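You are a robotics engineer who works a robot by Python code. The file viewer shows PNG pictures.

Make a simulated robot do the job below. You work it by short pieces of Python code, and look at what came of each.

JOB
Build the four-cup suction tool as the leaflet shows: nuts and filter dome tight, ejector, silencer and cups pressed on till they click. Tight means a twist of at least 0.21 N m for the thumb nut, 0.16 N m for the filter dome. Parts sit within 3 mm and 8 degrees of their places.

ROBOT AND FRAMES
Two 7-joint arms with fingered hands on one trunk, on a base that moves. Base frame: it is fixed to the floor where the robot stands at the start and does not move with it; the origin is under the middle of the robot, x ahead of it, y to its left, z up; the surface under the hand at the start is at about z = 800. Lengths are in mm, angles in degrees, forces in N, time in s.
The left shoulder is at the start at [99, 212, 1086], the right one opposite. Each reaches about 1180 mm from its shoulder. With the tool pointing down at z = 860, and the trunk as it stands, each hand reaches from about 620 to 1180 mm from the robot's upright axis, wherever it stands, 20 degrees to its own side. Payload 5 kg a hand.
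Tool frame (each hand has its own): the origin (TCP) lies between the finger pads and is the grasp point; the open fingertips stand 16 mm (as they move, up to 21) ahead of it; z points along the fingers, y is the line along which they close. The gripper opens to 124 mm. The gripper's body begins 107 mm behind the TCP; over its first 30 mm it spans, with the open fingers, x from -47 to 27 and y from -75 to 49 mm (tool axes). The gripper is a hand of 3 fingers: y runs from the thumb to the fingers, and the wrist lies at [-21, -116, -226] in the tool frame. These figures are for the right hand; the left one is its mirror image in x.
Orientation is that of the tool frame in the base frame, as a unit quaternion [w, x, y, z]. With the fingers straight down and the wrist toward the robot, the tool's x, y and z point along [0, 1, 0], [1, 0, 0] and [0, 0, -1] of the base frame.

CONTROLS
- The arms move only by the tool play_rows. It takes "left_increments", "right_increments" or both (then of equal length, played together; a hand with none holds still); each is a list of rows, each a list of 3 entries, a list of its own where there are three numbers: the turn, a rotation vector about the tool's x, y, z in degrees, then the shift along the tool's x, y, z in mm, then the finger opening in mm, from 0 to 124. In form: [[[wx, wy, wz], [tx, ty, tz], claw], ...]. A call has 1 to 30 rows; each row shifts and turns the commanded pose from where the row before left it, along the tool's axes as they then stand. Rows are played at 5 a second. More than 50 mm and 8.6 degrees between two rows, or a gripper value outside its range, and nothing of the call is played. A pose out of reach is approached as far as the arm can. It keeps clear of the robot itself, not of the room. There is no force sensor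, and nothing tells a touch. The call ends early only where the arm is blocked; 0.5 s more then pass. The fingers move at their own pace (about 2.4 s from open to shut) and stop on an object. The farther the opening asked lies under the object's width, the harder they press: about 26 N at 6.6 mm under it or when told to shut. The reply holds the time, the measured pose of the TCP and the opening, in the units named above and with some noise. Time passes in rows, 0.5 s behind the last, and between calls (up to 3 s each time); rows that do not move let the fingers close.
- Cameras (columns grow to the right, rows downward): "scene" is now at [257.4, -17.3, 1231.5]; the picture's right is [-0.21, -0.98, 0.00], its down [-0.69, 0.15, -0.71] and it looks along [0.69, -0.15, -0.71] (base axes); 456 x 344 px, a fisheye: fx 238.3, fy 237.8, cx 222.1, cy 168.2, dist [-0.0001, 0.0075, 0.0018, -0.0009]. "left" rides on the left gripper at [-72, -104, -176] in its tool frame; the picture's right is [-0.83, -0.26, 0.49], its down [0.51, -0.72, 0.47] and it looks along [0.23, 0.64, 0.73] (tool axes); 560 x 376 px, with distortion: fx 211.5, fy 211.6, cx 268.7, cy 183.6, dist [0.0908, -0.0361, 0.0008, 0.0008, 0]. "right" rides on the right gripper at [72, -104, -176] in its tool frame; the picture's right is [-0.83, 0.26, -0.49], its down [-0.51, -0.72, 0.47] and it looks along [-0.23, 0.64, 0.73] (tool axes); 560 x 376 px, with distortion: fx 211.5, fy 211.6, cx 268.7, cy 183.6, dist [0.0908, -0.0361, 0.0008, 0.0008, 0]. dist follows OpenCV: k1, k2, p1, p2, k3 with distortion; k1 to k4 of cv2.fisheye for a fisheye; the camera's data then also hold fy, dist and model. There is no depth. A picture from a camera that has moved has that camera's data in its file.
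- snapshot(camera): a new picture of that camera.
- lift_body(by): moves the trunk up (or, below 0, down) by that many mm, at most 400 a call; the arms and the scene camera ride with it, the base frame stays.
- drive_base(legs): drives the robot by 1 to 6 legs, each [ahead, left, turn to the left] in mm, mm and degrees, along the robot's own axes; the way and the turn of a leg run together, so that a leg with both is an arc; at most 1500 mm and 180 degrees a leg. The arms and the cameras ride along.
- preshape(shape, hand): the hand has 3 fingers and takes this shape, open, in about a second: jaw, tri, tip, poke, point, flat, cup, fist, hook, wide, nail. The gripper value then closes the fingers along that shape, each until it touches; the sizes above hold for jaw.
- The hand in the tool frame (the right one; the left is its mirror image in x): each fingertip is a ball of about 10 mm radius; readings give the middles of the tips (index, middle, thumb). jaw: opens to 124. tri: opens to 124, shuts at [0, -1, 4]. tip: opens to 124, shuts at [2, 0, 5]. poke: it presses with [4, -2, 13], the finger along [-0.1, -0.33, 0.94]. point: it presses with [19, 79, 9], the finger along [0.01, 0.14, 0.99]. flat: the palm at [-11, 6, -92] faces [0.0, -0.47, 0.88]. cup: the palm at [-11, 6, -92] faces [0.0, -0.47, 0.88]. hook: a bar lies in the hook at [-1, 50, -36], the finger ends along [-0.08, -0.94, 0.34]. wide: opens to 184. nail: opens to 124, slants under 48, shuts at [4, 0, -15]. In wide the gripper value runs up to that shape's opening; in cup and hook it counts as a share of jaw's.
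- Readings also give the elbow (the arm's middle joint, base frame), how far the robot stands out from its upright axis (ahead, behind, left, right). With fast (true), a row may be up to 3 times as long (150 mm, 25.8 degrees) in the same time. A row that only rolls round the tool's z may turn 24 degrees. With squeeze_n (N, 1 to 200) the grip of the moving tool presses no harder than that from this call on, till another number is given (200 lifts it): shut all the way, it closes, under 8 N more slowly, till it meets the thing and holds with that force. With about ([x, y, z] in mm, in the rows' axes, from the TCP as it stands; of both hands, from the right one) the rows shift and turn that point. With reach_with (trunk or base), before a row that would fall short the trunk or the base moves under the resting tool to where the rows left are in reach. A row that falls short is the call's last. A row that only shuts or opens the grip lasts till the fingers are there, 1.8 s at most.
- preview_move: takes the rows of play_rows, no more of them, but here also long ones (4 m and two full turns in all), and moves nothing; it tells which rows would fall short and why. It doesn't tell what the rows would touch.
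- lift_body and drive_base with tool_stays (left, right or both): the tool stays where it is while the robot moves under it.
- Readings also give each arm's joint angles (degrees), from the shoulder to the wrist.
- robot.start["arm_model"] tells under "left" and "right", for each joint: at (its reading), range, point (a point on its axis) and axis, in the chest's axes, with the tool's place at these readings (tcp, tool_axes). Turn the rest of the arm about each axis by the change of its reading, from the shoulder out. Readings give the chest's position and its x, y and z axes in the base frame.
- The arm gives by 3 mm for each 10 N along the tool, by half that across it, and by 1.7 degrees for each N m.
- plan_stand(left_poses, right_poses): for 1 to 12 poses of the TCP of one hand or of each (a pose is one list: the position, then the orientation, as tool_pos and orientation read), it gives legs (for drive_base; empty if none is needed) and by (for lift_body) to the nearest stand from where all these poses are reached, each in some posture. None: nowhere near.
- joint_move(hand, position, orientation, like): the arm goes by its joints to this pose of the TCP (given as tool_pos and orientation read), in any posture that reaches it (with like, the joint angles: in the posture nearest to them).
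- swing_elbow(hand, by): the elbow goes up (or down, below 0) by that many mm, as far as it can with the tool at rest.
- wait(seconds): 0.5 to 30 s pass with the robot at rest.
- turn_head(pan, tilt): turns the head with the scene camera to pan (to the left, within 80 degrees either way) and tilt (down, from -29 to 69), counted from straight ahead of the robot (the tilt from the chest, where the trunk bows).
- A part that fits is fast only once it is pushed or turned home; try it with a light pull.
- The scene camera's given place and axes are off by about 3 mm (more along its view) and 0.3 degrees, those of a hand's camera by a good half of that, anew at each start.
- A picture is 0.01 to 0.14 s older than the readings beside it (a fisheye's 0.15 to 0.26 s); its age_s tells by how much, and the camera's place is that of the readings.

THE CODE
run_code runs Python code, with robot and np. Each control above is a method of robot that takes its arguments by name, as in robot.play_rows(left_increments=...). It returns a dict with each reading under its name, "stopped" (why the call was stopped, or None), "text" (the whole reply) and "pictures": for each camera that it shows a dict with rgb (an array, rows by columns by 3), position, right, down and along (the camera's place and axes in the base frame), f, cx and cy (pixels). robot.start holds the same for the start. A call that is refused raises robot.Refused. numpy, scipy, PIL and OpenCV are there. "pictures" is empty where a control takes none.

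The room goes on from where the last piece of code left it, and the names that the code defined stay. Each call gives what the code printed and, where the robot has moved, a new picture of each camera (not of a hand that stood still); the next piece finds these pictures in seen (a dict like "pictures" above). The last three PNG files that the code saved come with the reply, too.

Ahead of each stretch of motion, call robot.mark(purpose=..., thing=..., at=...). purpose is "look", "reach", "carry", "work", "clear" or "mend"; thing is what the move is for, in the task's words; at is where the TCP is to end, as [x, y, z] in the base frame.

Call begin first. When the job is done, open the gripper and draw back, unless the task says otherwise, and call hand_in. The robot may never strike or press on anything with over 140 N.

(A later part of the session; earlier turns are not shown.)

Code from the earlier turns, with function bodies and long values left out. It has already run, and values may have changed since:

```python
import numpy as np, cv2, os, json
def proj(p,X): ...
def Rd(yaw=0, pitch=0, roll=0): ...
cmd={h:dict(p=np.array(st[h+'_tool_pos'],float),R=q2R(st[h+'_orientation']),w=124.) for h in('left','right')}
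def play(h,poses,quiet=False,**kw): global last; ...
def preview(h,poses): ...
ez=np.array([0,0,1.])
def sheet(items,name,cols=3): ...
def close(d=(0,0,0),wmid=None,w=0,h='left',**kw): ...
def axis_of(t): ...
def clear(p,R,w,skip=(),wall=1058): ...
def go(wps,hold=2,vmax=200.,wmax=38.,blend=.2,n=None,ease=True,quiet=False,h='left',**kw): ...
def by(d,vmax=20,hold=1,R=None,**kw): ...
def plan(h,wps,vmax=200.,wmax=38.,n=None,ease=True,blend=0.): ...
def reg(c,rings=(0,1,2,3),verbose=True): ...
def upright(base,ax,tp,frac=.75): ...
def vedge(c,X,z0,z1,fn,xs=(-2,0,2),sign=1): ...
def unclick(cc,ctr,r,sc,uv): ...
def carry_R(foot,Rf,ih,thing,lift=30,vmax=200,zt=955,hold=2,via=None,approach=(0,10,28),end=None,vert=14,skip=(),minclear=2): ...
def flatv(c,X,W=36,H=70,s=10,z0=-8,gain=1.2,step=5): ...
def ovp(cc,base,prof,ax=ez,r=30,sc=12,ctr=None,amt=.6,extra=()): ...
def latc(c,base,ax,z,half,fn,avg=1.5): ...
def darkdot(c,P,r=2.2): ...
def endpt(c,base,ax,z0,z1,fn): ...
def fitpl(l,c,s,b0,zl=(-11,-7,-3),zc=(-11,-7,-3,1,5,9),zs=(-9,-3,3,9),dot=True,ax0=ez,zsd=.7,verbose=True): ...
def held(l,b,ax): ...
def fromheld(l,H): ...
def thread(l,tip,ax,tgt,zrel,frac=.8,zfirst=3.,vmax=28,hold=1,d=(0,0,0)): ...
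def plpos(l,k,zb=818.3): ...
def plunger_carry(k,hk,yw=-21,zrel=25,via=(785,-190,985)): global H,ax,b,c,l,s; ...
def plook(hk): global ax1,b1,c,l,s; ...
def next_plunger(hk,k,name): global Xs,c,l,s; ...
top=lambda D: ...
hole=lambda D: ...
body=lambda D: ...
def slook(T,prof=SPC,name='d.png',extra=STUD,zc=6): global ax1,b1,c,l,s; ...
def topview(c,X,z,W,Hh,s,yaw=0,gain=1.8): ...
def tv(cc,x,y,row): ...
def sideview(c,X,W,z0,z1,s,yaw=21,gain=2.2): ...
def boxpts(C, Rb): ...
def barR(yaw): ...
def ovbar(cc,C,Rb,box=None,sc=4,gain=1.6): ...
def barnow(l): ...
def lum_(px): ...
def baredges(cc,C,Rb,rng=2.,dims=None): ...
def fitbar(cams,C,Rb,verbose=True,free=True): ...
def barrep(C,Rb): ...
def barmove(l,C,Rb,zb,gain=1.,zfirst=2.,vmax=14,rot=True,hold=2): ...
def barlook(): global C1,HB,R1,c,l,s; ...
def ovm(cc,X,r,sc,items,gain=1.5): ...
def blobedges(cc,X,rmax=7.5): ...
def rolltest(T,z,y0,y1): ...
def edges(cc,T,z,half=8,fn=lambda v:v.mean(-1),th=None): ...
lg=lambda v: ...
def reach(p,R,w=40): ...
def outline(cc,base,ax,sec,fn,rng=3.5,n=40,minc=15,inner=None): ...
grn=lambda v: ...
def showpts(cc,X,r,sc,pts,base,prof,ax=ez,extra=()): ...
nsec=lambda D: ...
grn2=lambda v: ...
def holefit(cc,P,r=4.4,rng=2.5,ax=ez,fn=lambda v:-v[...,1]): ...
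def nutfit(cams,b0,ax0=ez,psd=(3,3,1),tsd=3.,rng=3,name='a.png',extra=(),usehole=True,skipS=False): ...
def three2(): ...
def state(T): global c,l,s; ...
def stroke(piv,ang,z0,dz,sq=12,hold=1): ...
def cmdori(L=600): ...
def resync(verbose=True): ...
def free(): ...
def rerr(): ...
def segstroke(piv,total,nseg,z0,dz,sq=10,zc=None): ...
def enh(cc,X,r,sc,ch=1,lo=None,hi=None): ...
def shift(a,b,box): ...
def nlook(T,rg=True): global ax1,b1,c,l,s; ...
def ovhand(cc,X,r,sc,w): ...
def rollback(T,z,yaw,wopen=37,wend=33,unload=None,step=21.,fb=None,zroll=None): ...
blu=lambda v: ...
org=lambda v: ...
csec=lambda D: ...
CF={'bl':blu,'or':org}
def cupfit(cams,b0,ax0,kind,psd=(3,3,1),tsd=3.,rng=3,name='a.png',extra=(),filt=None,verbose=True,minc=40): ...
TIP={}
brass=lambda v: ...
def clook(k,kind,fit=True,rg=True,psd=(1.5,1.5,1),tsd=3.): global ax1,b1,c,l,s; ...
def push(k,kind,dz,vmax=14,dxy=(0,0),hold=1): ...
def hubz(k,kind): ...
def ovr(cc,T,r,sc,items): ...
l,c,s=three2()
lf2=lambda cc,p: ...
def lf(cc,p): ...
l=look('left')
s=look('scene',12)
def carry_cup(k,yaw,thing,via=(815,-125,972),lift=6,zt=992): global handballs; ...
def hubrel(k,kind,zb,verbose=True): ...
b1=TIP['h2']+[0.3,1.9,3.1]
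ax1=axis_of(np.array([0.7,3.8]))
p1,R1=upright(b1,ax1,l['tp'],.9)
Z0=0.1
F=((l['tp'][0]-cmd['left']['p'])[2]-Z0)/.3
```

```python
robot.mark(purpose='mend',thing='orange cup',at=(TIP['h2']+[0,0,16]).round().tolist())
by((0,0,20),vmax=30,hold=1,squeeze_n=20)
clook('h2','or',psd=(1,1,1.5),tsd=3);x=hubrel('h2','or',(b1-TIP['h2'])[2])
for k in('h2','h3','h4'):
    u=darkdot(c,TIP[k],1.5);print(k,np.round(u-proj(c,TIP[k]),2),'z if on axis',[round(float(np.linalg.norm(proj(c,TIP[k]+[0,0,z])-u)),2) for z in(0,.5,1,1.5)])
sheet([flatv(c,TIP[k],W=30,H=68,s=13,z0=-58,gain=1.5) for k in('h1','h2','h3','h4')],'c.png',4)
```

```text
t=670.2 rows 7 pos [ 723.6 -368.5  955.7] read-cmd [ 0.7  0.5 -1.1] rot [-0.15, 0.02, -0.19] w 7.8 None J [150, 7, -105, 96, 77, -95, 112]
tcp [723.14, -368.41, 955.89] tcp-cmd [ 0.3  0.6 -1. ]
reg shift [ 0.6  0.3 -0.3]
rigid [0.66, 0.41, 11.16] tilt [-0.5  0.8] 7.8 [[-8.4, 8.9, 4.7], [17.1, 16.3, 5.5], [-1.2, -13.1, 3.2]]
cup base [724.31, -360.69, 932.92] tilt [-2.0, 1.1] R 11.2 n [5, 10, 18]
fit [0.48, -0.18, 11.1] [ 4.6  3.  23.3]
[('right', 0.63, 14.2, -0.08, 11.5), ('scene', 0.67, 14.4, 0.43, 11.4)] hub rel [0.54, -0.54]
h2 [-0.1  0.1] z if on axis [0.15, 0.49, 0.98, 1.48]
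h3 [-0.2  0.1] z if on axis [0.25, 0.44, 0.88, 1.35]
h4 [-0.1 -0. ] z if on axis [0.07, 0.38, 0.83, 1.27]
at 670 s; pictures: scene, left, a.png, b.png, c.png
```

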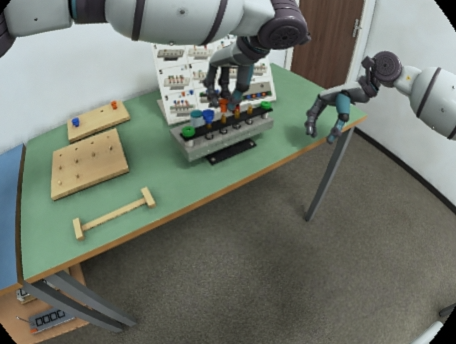

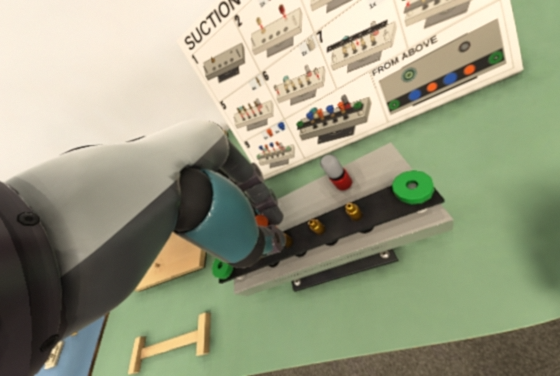

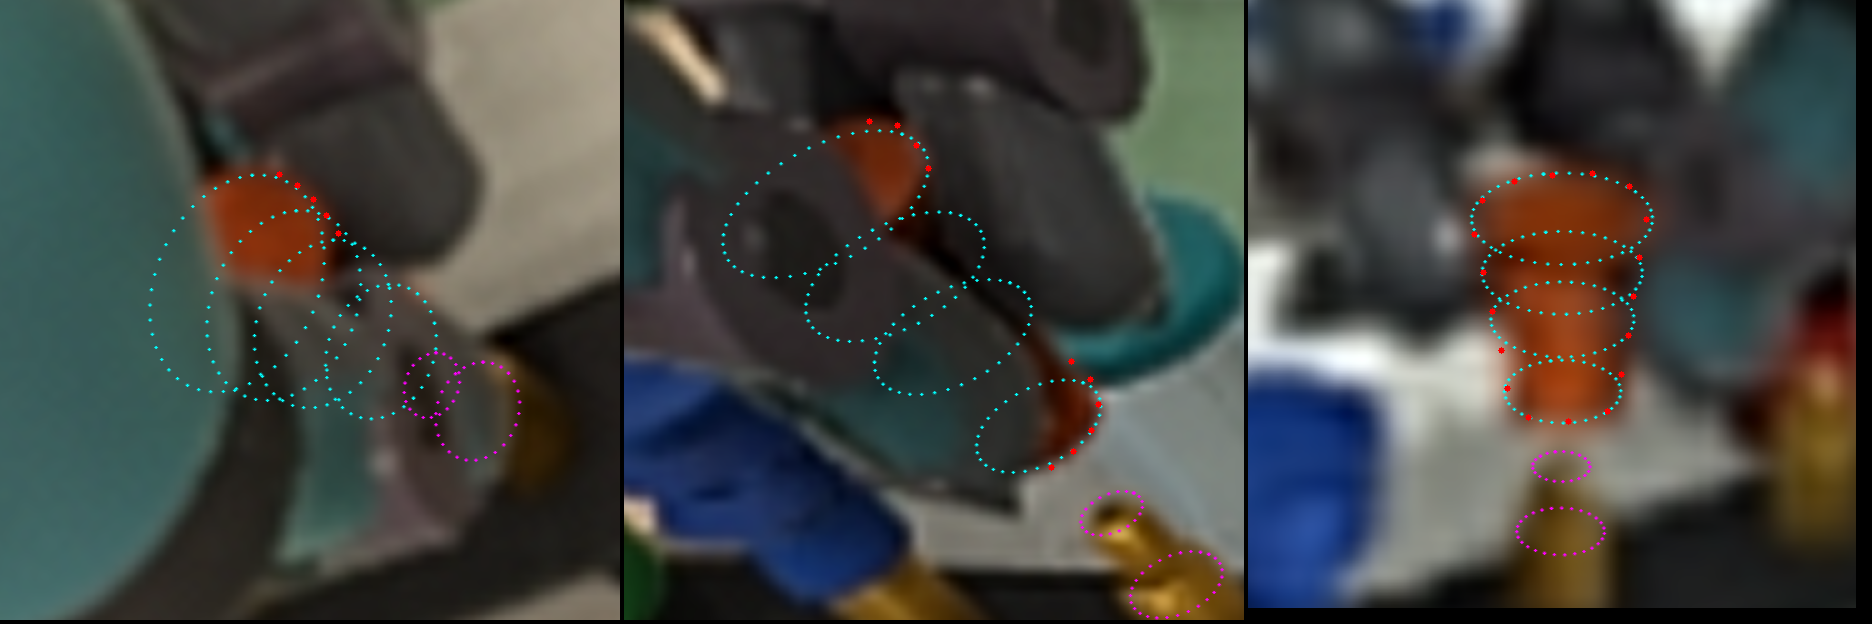

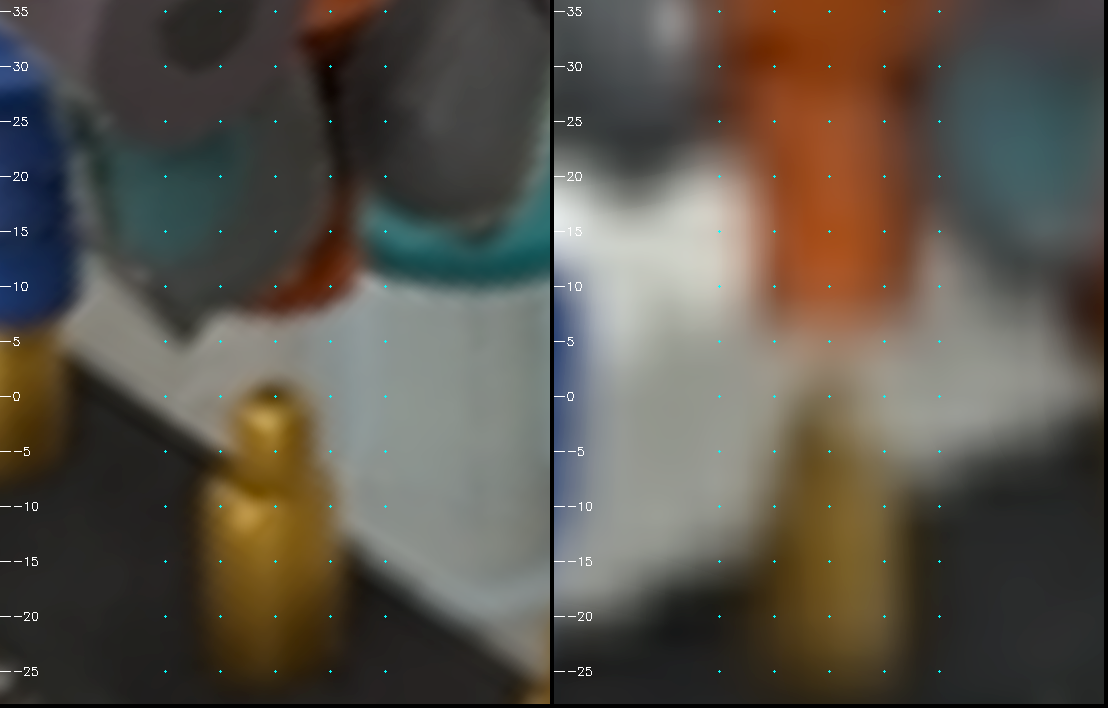

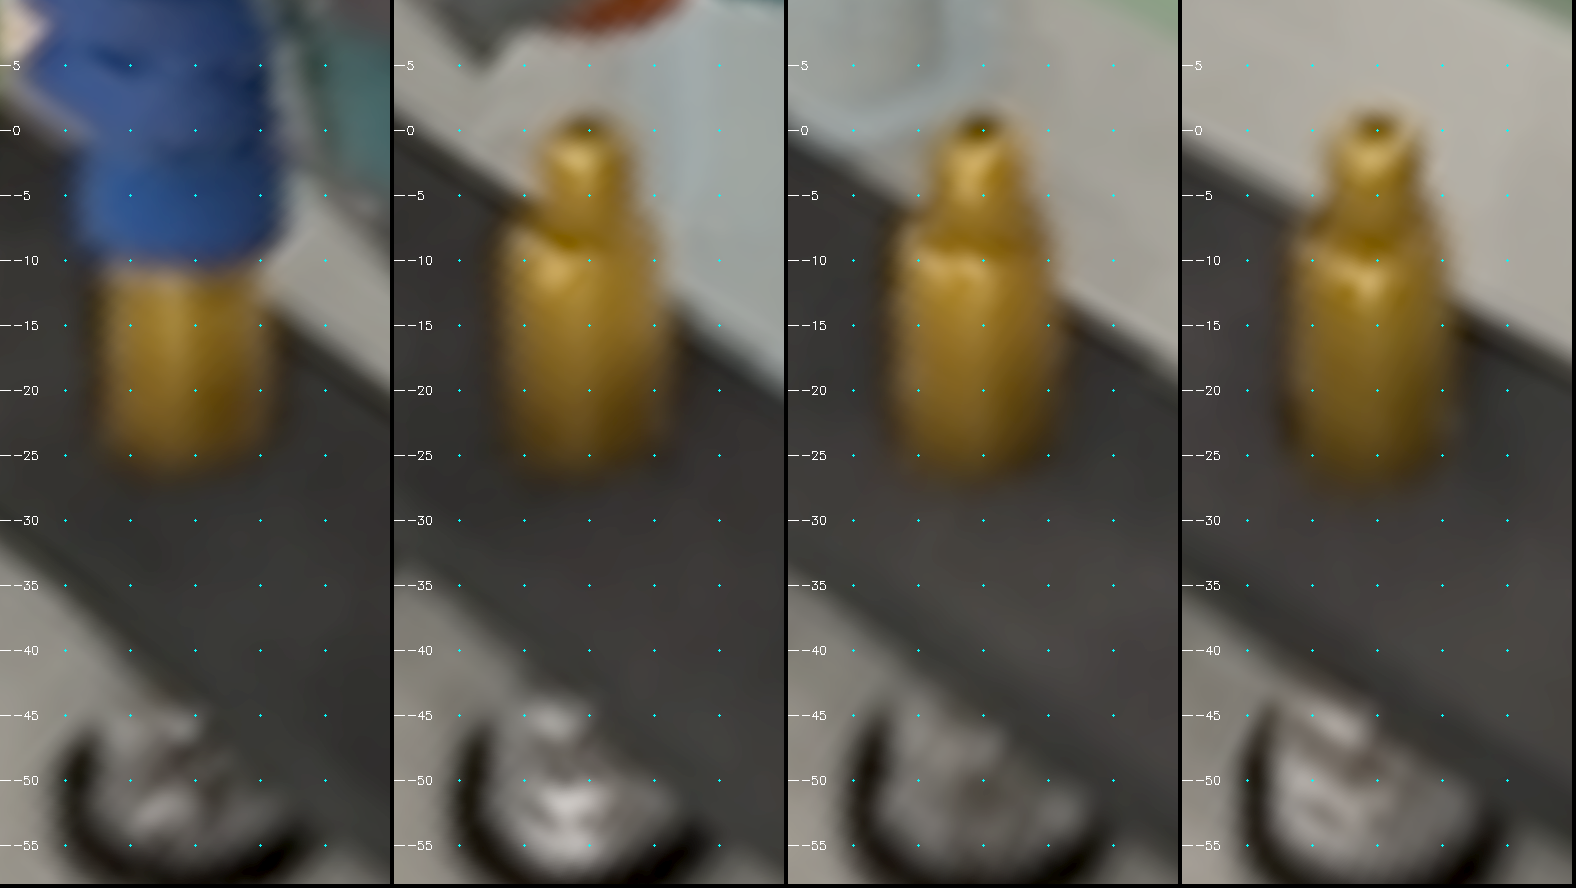

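```python
H=held(l,TIP['h2']+[0.5,-0.35,11.1],axis_of(np.array([-1.,.8])))
robot.mark(purpose='work',thing='orange cup',at=(TIP['h2']+[0,0,16]).round().tolist())
by((-0.35,0.25,-9.6),vmax=24,hold=0)
clook('h2','or',fit=False);x=hubrel('h2','or',(b1-TIP['h2'])[2]);Z0=(l['tp'][0]-cmd['left']['p'])[2]
```

```text
t=671.6 rows 5 pos [ 722.4 -369.   947.1] read-cmd [-0.2 -0.2 -0.1] rot [-0.15, 0.02, -0.19] w 7.6 None J [149, 7, -105, 97, 77, -95, 112]
tcp [721.88, -367.89, 947.06] tcp-cmd [-0.7  0.8 -0.2]
reg shift [ 0.5 -0.1 -0. ]
rigid [-0.86, -0.22, 2.53] tilt [-1.   0.7] 7.6 [[-8.4, 8.9, 4.7], [17.1, 16.3, 5.5], [-1.2, -13.1, 3.2]]
[('right', -1.02, 13.5, -0.16, 11.5), ('scene', 0.37, 14.4, 0.25, 11.0)] hub rel [-0.98, -0.01]
at 672 s; pictures: scene, left, b.png
```

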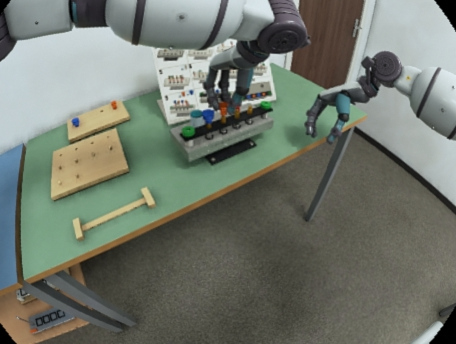

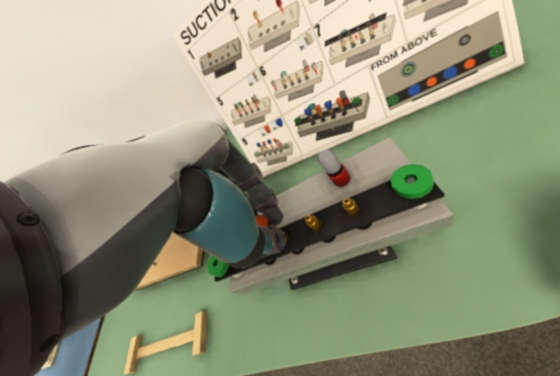

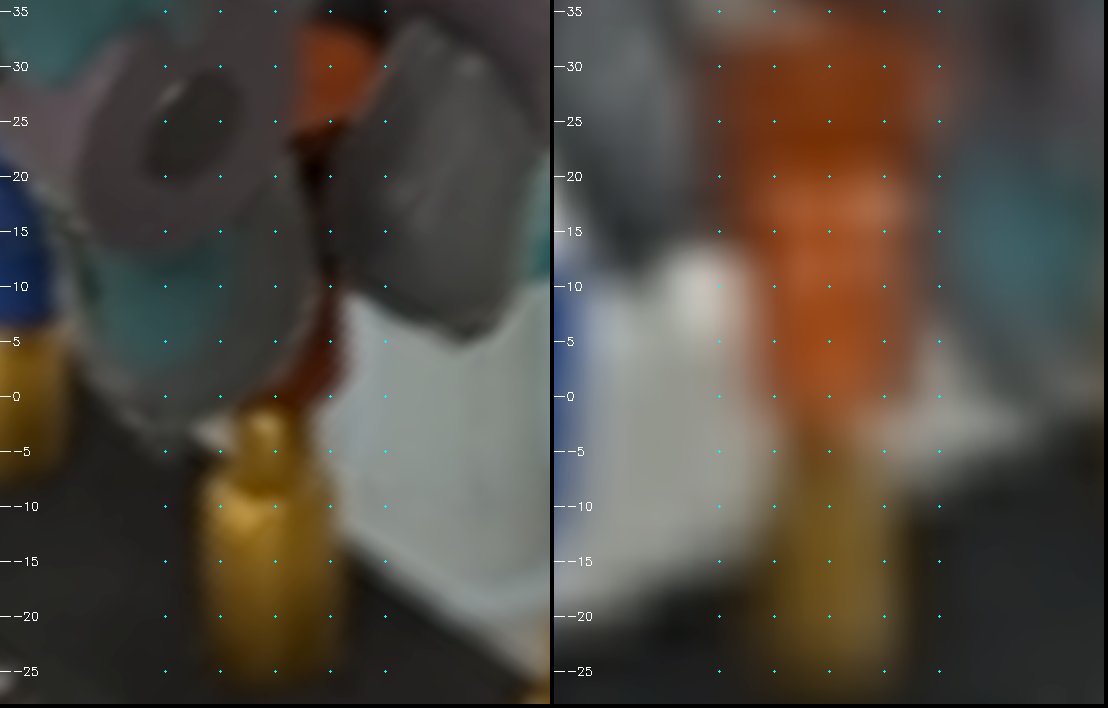

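```python
go([(cmd['left']['p']+[0.7,0.1,-1.2],None,None,8),(cmd['left']['p']+[0.7,0.1,-7.0],None,None,14)],blend=.04,hold=0,squeeze_n=24)
clook('h2','or',fit=False);F=((l['tp'][0]-cmd['left']['p'])[2]-Z0)/.3;print('FORCE',F,'hub z',hubz('h2','or'))
```

```text
t=672.8 rows 5 pos [ 722.8 -368.2  938.7] read-cmd [-0.5  0.5 -1.5] rot [-0.15, 0.02, -0.19] w 8.5 None J [148, 7, -106, 97, 76, -95, 113]
tcp [722.89, -368.1, 939.09] tcp-cmd [-0.3  0.5 -1.2]
reg shift [ 0.2 -0.5  0.7]
rigid [-0.1, -0.81, -4.7] tilt [-1.   0.8] 8.5 [[-8.8, 9.0, 3.2], [16.7, 16.9, 5.5], [-1.2, -13.1, 3.2]]
FORCE -0.7464741492041564 hub z -13.46
at 673 s; pictures: scene, left, b.png
```

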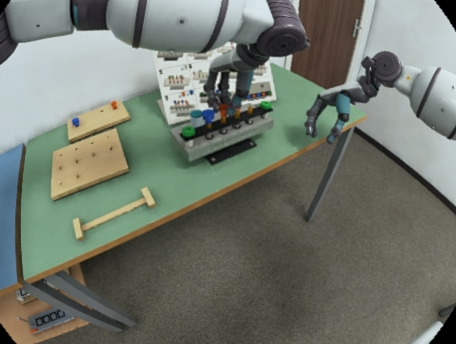

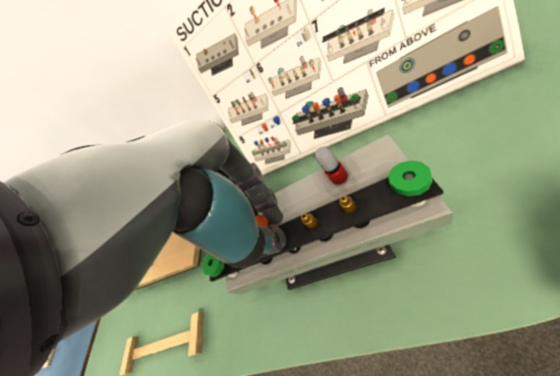

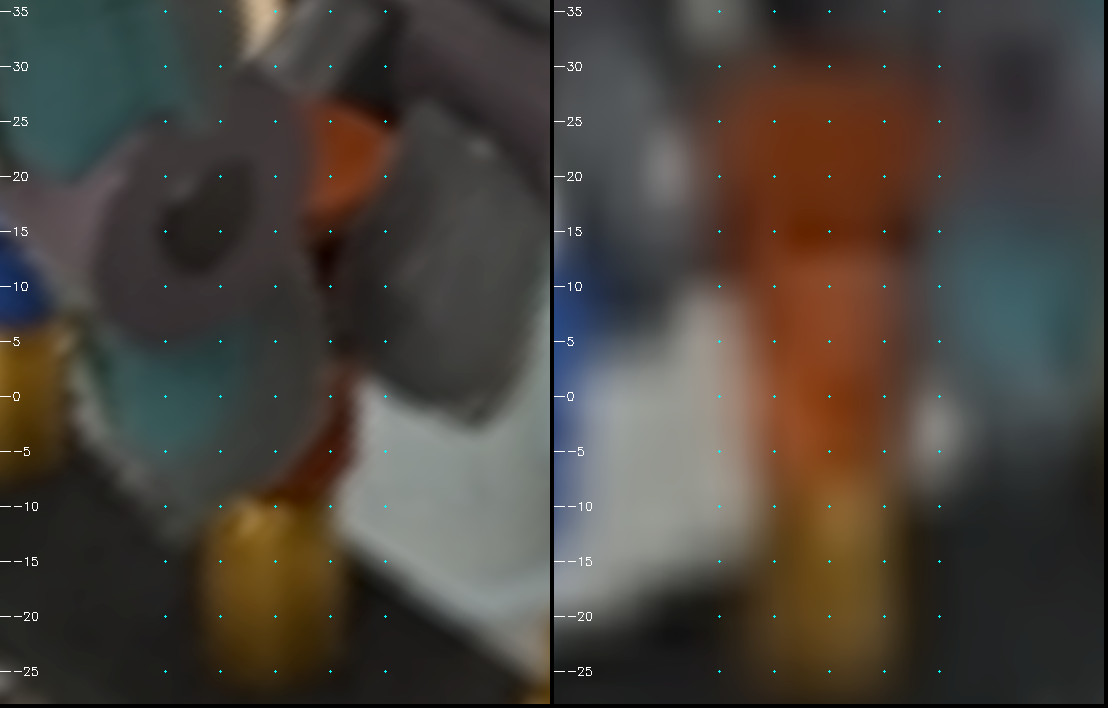

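```python
Z0=-0.2
by((0.3,0.9,-16.3),vmax=16,hold=2,squeeze_n=26)
clook('h2','or',fit=False);F=((l['tp'][0]-cmd['left']['p'])[2]-Z0)/.3;print('FORCE',F)
sheet([flatv(c,TIP[k],W=30,H=50,s=13,z0=-28,gain=1.6) for k in('h1','h2')],'a.png',4)
```

```text
t=675.1 rows 10 pos [ 724.1 -366.7  930. ] read-cmd [0.5 1.1 6.1] rot [-0.13, -0.4, 0.05] w 7.8 None J [148, 7, -107, 97, 76, -94, 114]
tcp [723.42, -366.16, 930.33] tcp-cmd [-0.1  1.6  6.4]
reg shift [ 0.  -1.4  0. ]
rigid [0.32, 0.25, -14.16] tilt [-1.3  0.6] 7.8 [[-7.5, 4.1, 2.6], [17.2, 17.9, 5.0], [-0.7, -9.4, 1.4]]
FORCE 21.992610928445554
at 675 s; pictures: scene, left, b.png, a.png
```

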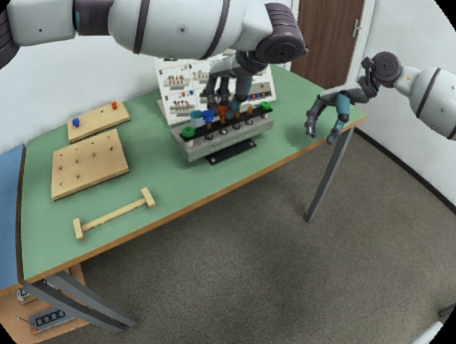

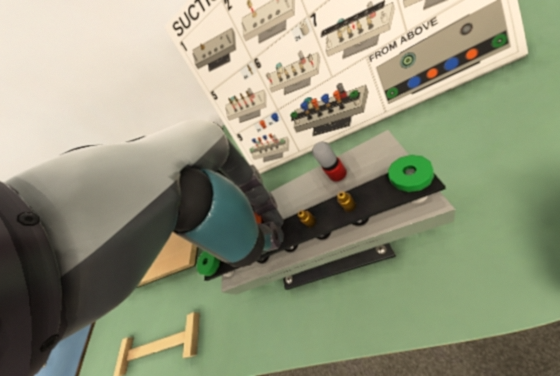

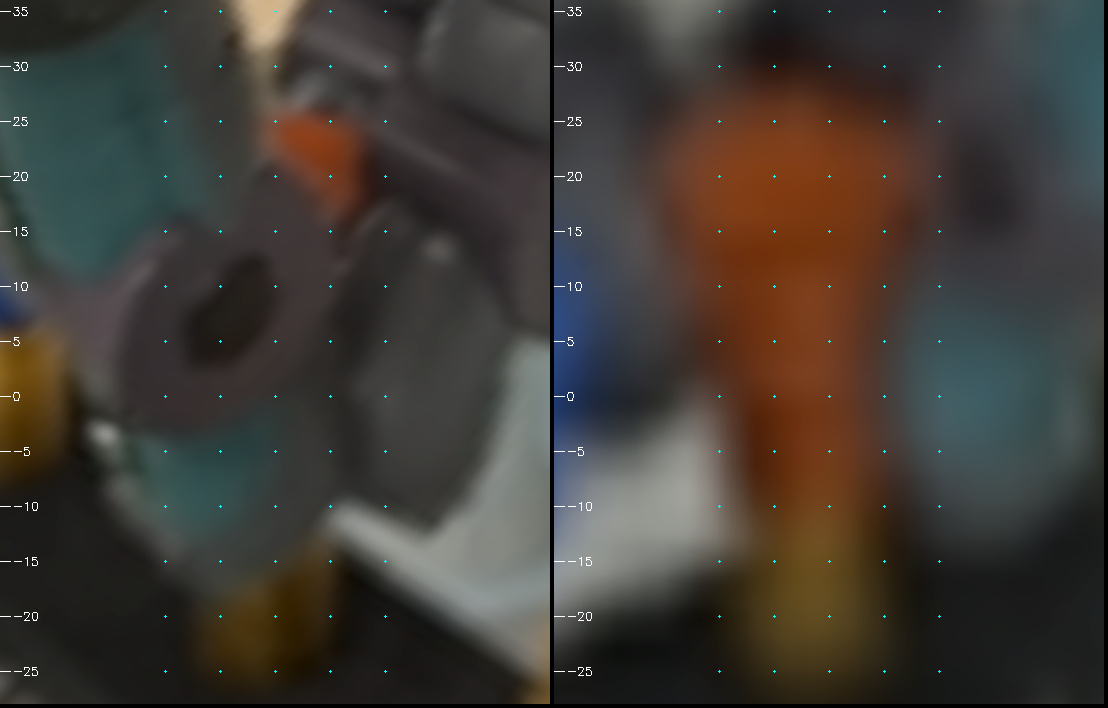

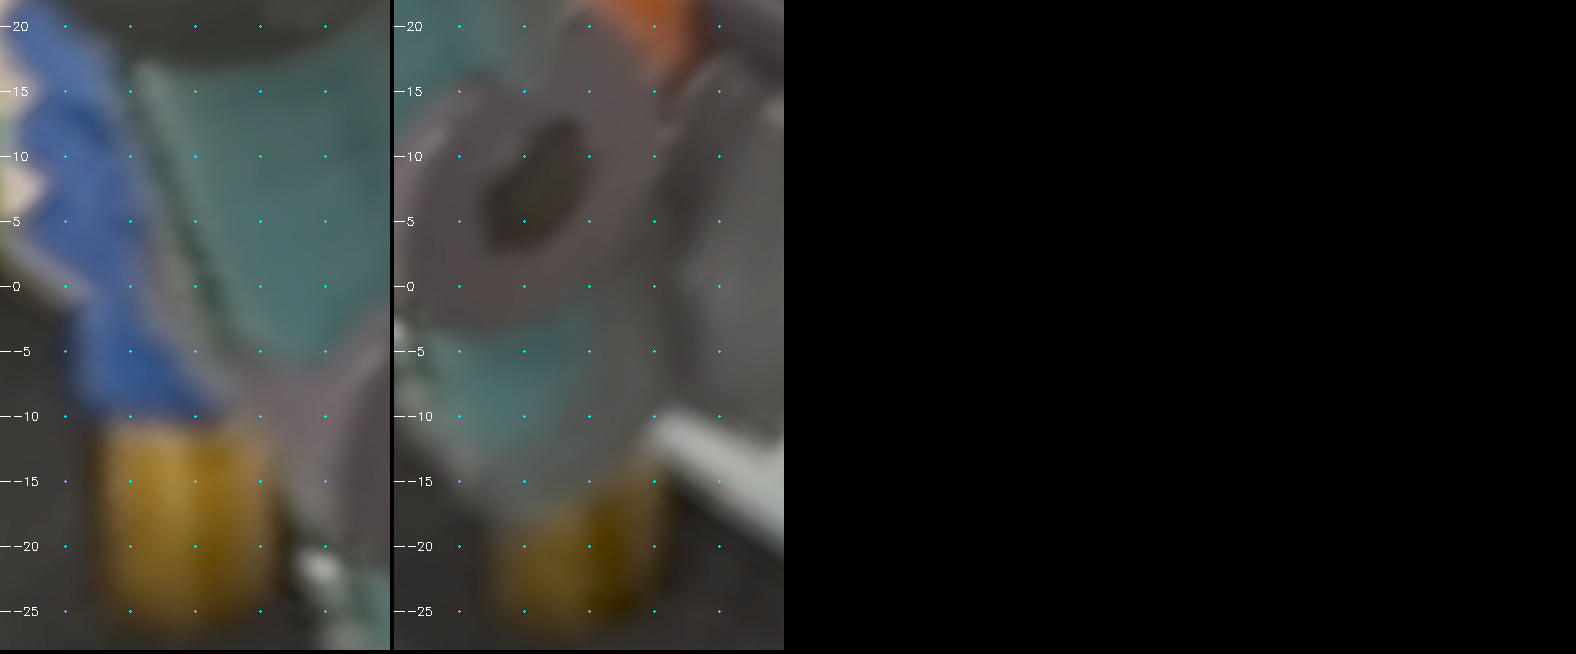

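```python
by((0,-0.6,930.8-cmd['left']['p'][2]),vmax=16,hold=1,squeeze_n=10)
clook('h2','or',fit=False);F=((l['tp'][0]-cmd['left']['p'])[2]-Z0)/.3;print('FORCE',F)
c_n,s_n,l_n=c,s,l
def topz(cc,k,kind,xs=(-2,0,2),z0=17,z1=36):
    return vedge(cc,TIP[k],z0,z1,CF[kind],xs=xs,sign=-1)
print('top edge scene',topz(s,'h2','or',(-4,-2,0)),'watcher',topz(c,'h2','or',(2,3,4)))
```

```text
t=676.8 rows 6 pos [ 724.6 -367.   931.8] read-cmd [1.  1.4 1. ] rot [-0.15, 0.02, -0.09] w 7.1 None J [148, 7, -106, 97, 76, -94, 113]
tcp [723.75, -367.0, 931.87] tcp-cmd [0.2 1.3 1.1]
reg shift [ 0.2 -0.1 -0.5]
rigid [0.77, 0.65, -13.16] tilt [-1.   0.7] 7.1 [[-8.4, 5.9, 2.2], [16.3, 18.2, 5.9], [-1.6, -10.1, 2.3]]
FORCE 2.560599897990263
top edge scene 26.46 watcher 25.76
at 677 s; pictures: scene, b.png
```

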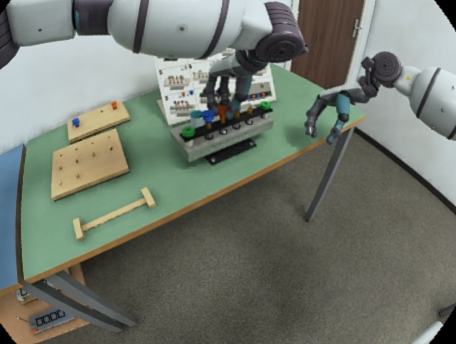

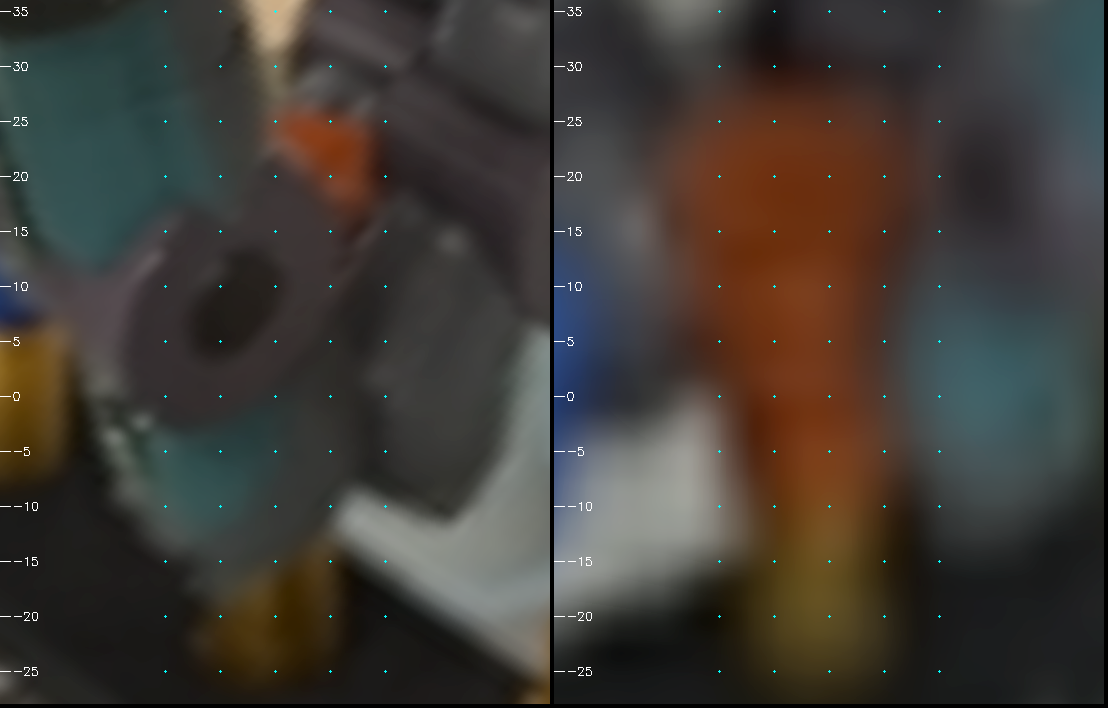

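```python
robot.mark(purpose='mend',thing='orange cup',at=(TIP['h2']+[0,0,19]).round().tolist())
p=cmd['left']['p'];R=cmd['left']['R']
R2_=Rd(26);g=np.r_[TIP['h2'][:2],941.6]-R2_@np.array([3.6,1.4,0])-[0,.7,0]
print(clear(p,R,31,skip=('h2','h2t')),clear(g,R2_,31,skip=('h2','h2t')))
poses=[(p,R,31)];old=dict(cmd['left']);cmd['left']['w']=31;poses+=plan('left',[(g,R2_,30)],vmax=25);cmd['left'].update(old)
assert 'every row is in reach' in preview('left',poses)
play('left',poses,quiet=True);resync()
l,c,s=three2();lr=reg(l,(),False);print(lr['tp'][0]-l['tp'][0]);l=lr
b1,ax1=cupfit((l,c,s),TIP['h2']+[0,0,-7.3],ez,'or',psd=(1,1,1.5),tsd=3,filt=lf2);print(b1-TIP['h2'],'in tool',held(l,b1,ax1)[0],'hub z',hubz('h2','or'))
sheet([flatv(c,TIP['h2'],W=50,H=64,s=11,z0=-28),flatv(s,TIP['h2'],W=50,H=64,s=11,z0=-28)],'b.png',2)
```

```text
(11.5, 'c1') (11.4, 'c1')
ori resync [-0.0, -0.04, 0.01]
resync [ 1.1  0.4 -0. ] spread [[0.1, 0.2, -0.1], [0.2, 0.1, 0.0], [-0.3, -0.3, 0.1]] rot [0.28, 0.27, -0.02]
tcp [723.51, -364.0, 941.11] tcp-cmd [-1.7  0.7 -0.5]
[ 0.3 -0.5  0.7]
cup base [723.15, -360.67, 915.05] tilt [3.6, 0.5] R 10.8 n [19, 36, 17]
[-0.7 -0.2 -6.8] in tool [ 3.6  1.1 26.8] hub z -7.31
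at 680 s; pictures: scene, left, a.png, b.png
```

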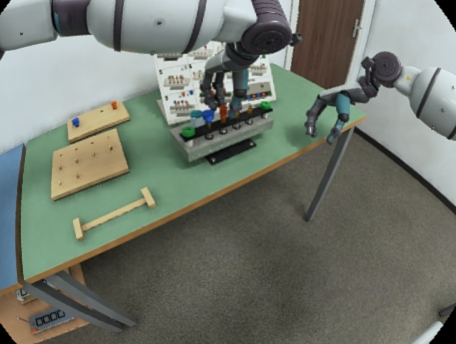

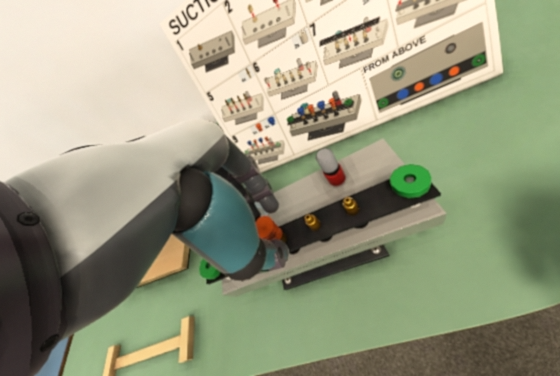

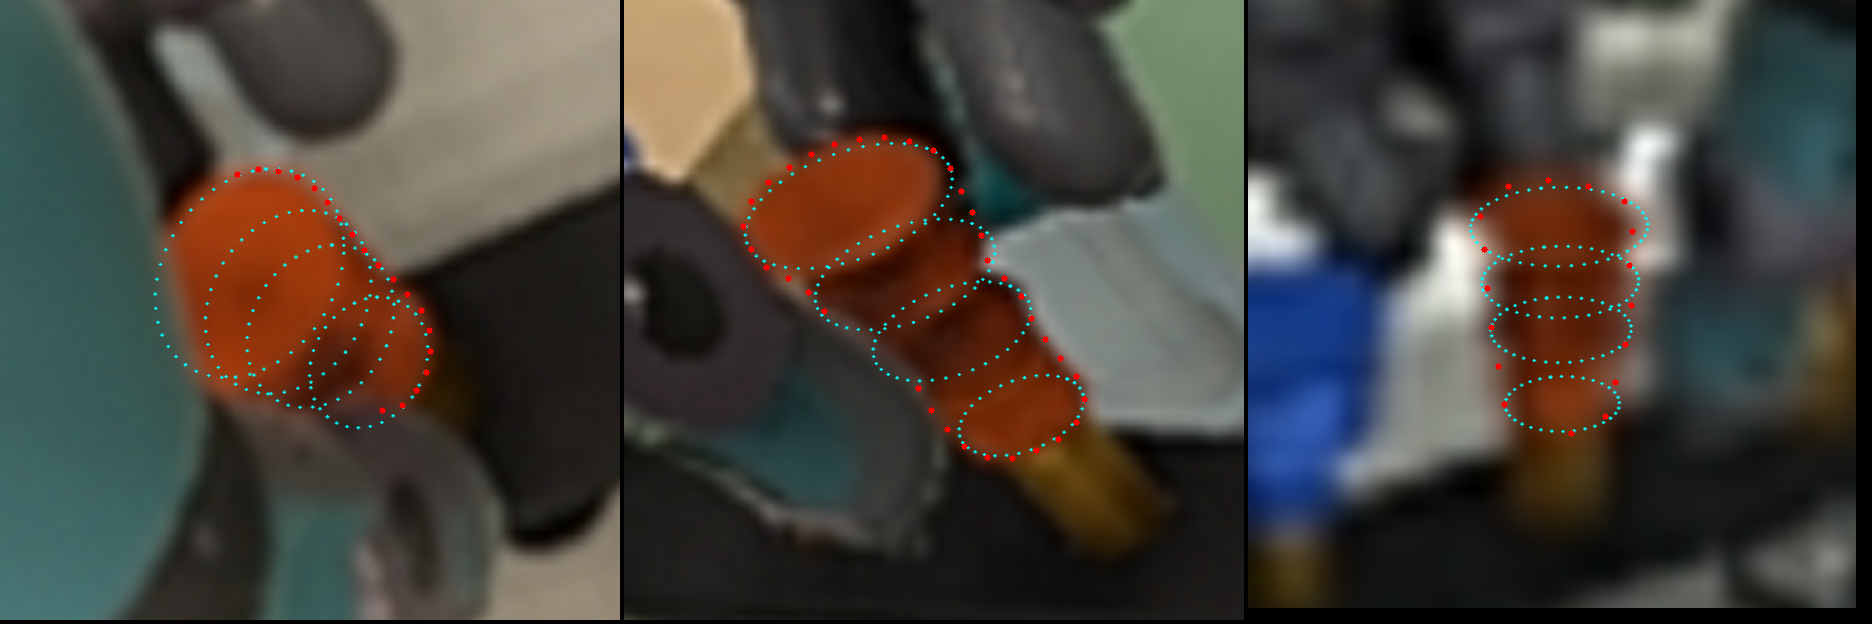

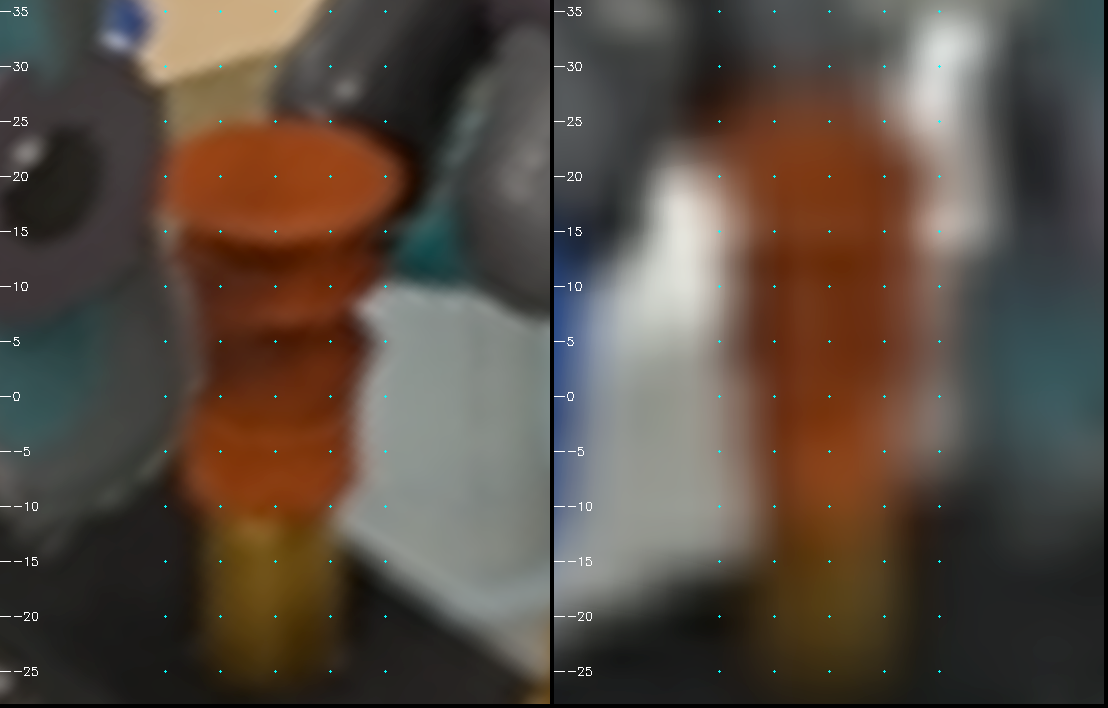

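```python
robot.mark(purpose='work',thing='orange cup',at=(TIP['h2']+[0,0,20]).round().tolist())
close(squeeze_n=14)
l,c,s=three2();Z0=(l['tp'][0]-cmd['left']['p'])[2];z_h0=hubz('h2','or');print('hub z',z_h0,'top',topz(c,'h2','or',(2,3,4)));c_n=c;tz0=l['tp'][0][2]
H=held(l,TIP['h2']+[0,0,-7.3],ez)
by((0,0,3.4),vmax=8,hold=1)
clook('h2','or',fit=False,rg=False);print('hand rose',l['tp'][0][2]-tz0,'hub z',hubz('h2','or'),'top',topz(c,'h2','or',(2,3,4)))
sheet([flatv(cc,TIP['h2'],W=36,H=56,s=12,z0=-28,gain=1.6) for cc in(c_n,c)],'a.png',2)
```

```text
t=681.2 closed pos [ 724.2 -364.5  939.4] bias [-1.1  0.2 -2.2] w 12.4 tips [[-8.7, 13.3, 4.6], [15.5, 13.9, 5.1], [0.2, -17.5, 2.4]] None
tcp [723.94, -363.68, 940.08] tcp-cmd [-1.3  1.  -1.5]
hub z -6.96 top 25.24
t=682.7 rows 6 pos [ 725.4 -365.4  944.4] read-cmd [ 0.1 -0.7 -0.6] rot [0.26, 0.02, 0.08] w 11.7 None J [148, 10, -105, 99, 76, -91, 113]
tcp [724.32, -364.64, 944.36] tcp-cmd [-0.9  0.1 -0.6]
rigid [0.37, -0.98, -3.03] tilt [0.  0.1] 11.7 [[-8.7, 13.3, 4.6], [15.5, 13.9, 5.1], [-1.5, -18.3, 3.1]]
hand rose 4.274822800000948 hub z -4.71 top 27.84
at 683 s; pictures: scene, left, b.png, a.png
```

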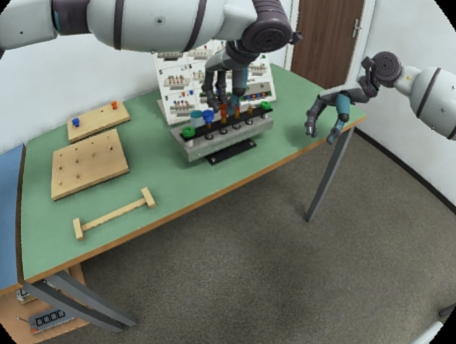

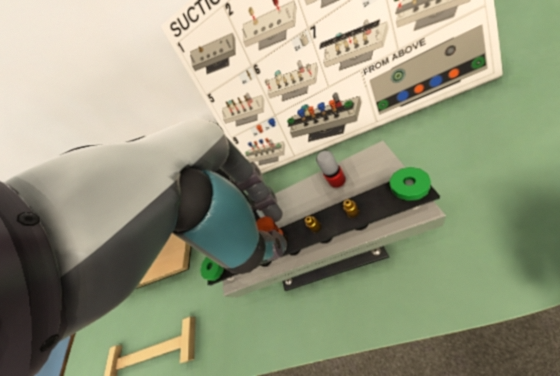

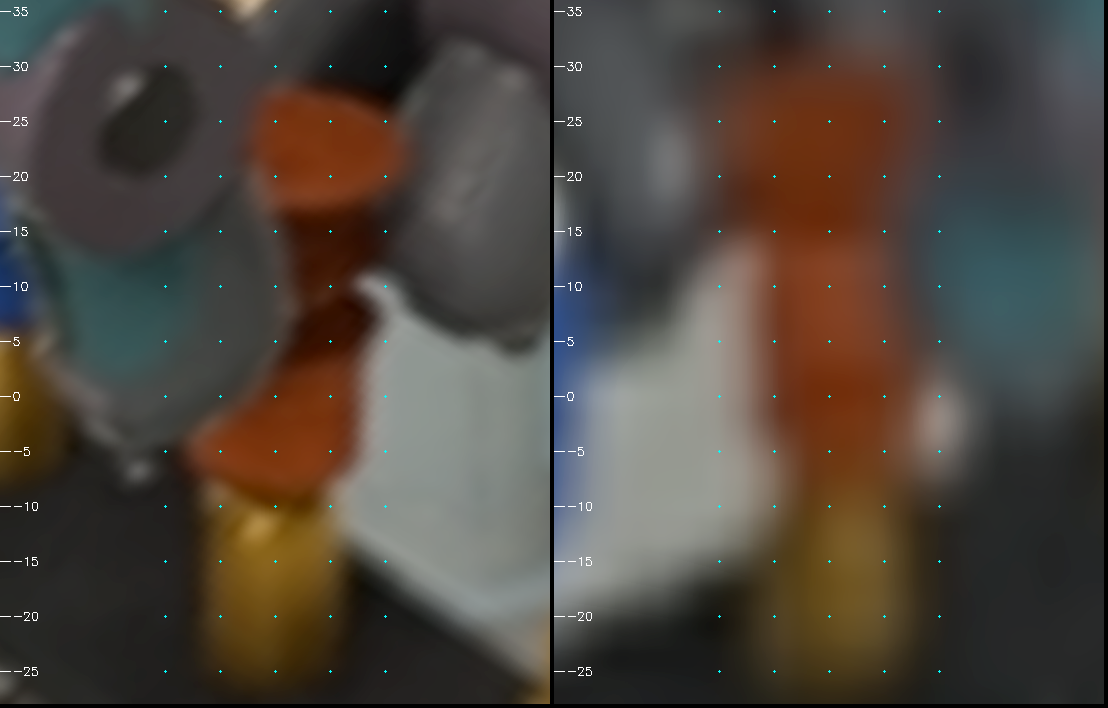

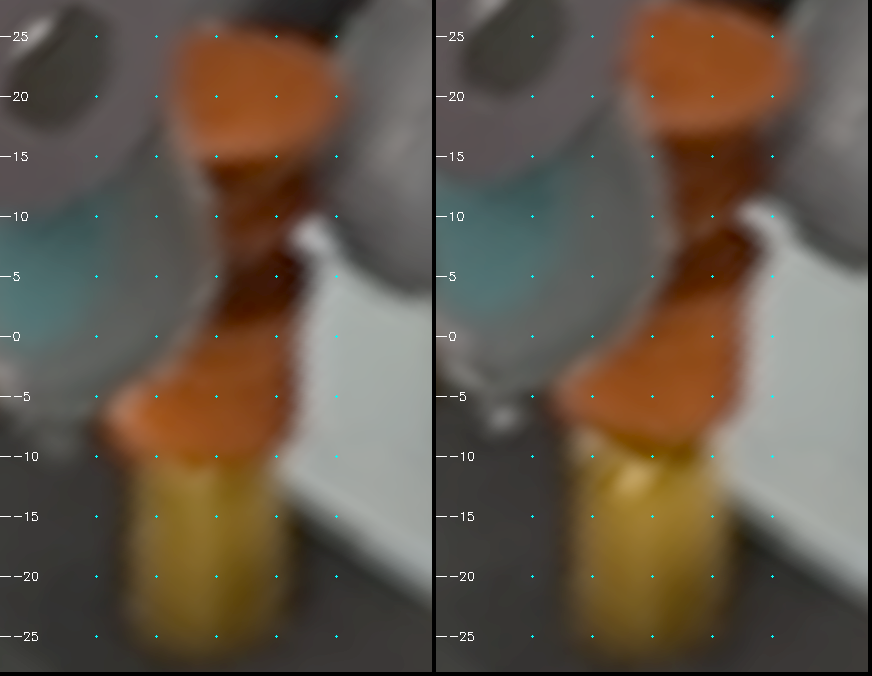

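```python
lr=reg(l,(),False);print(lr['tp'][0]-l['tp'][0]);l=lr
b1,ax1=cupfit((l,c,s),TIP['h2']+[0,0,-4.7],ez,'or',psd=(1,1,1),tsd=3,filt=lf);T1=b1+ax1*26
print('base',b1-TIP['h2'],'top',T1-TIP['h2'],'top in tool',l['tp'][1].T@(T1-l['tp'][0]),'tcp-cmd',l['tp'][0]-cmd['left']['p'])
sheet([flatv(c,TIP['h1'],W=50,H=64,s=11,z0=-28),flatv(s,TIP['h1'],W=50,H=64,s=11,z0=-28)],'b.png',2)
```

```text
[ 0.6 -0.4  0. ]
cup base [723.61, -361.36, 918.14] tilt [0.9, -1.4] R 11.3 n [11, 18, 14]
base [-0.2 -0.8 -3.7] top [ 0.2 -1.5 22.3] top in tool [3.2 0.5 0.3] tcp-cmd [-0.3 -0.4 -0.6]
at 683 s; pictures: a.png, b.png
```

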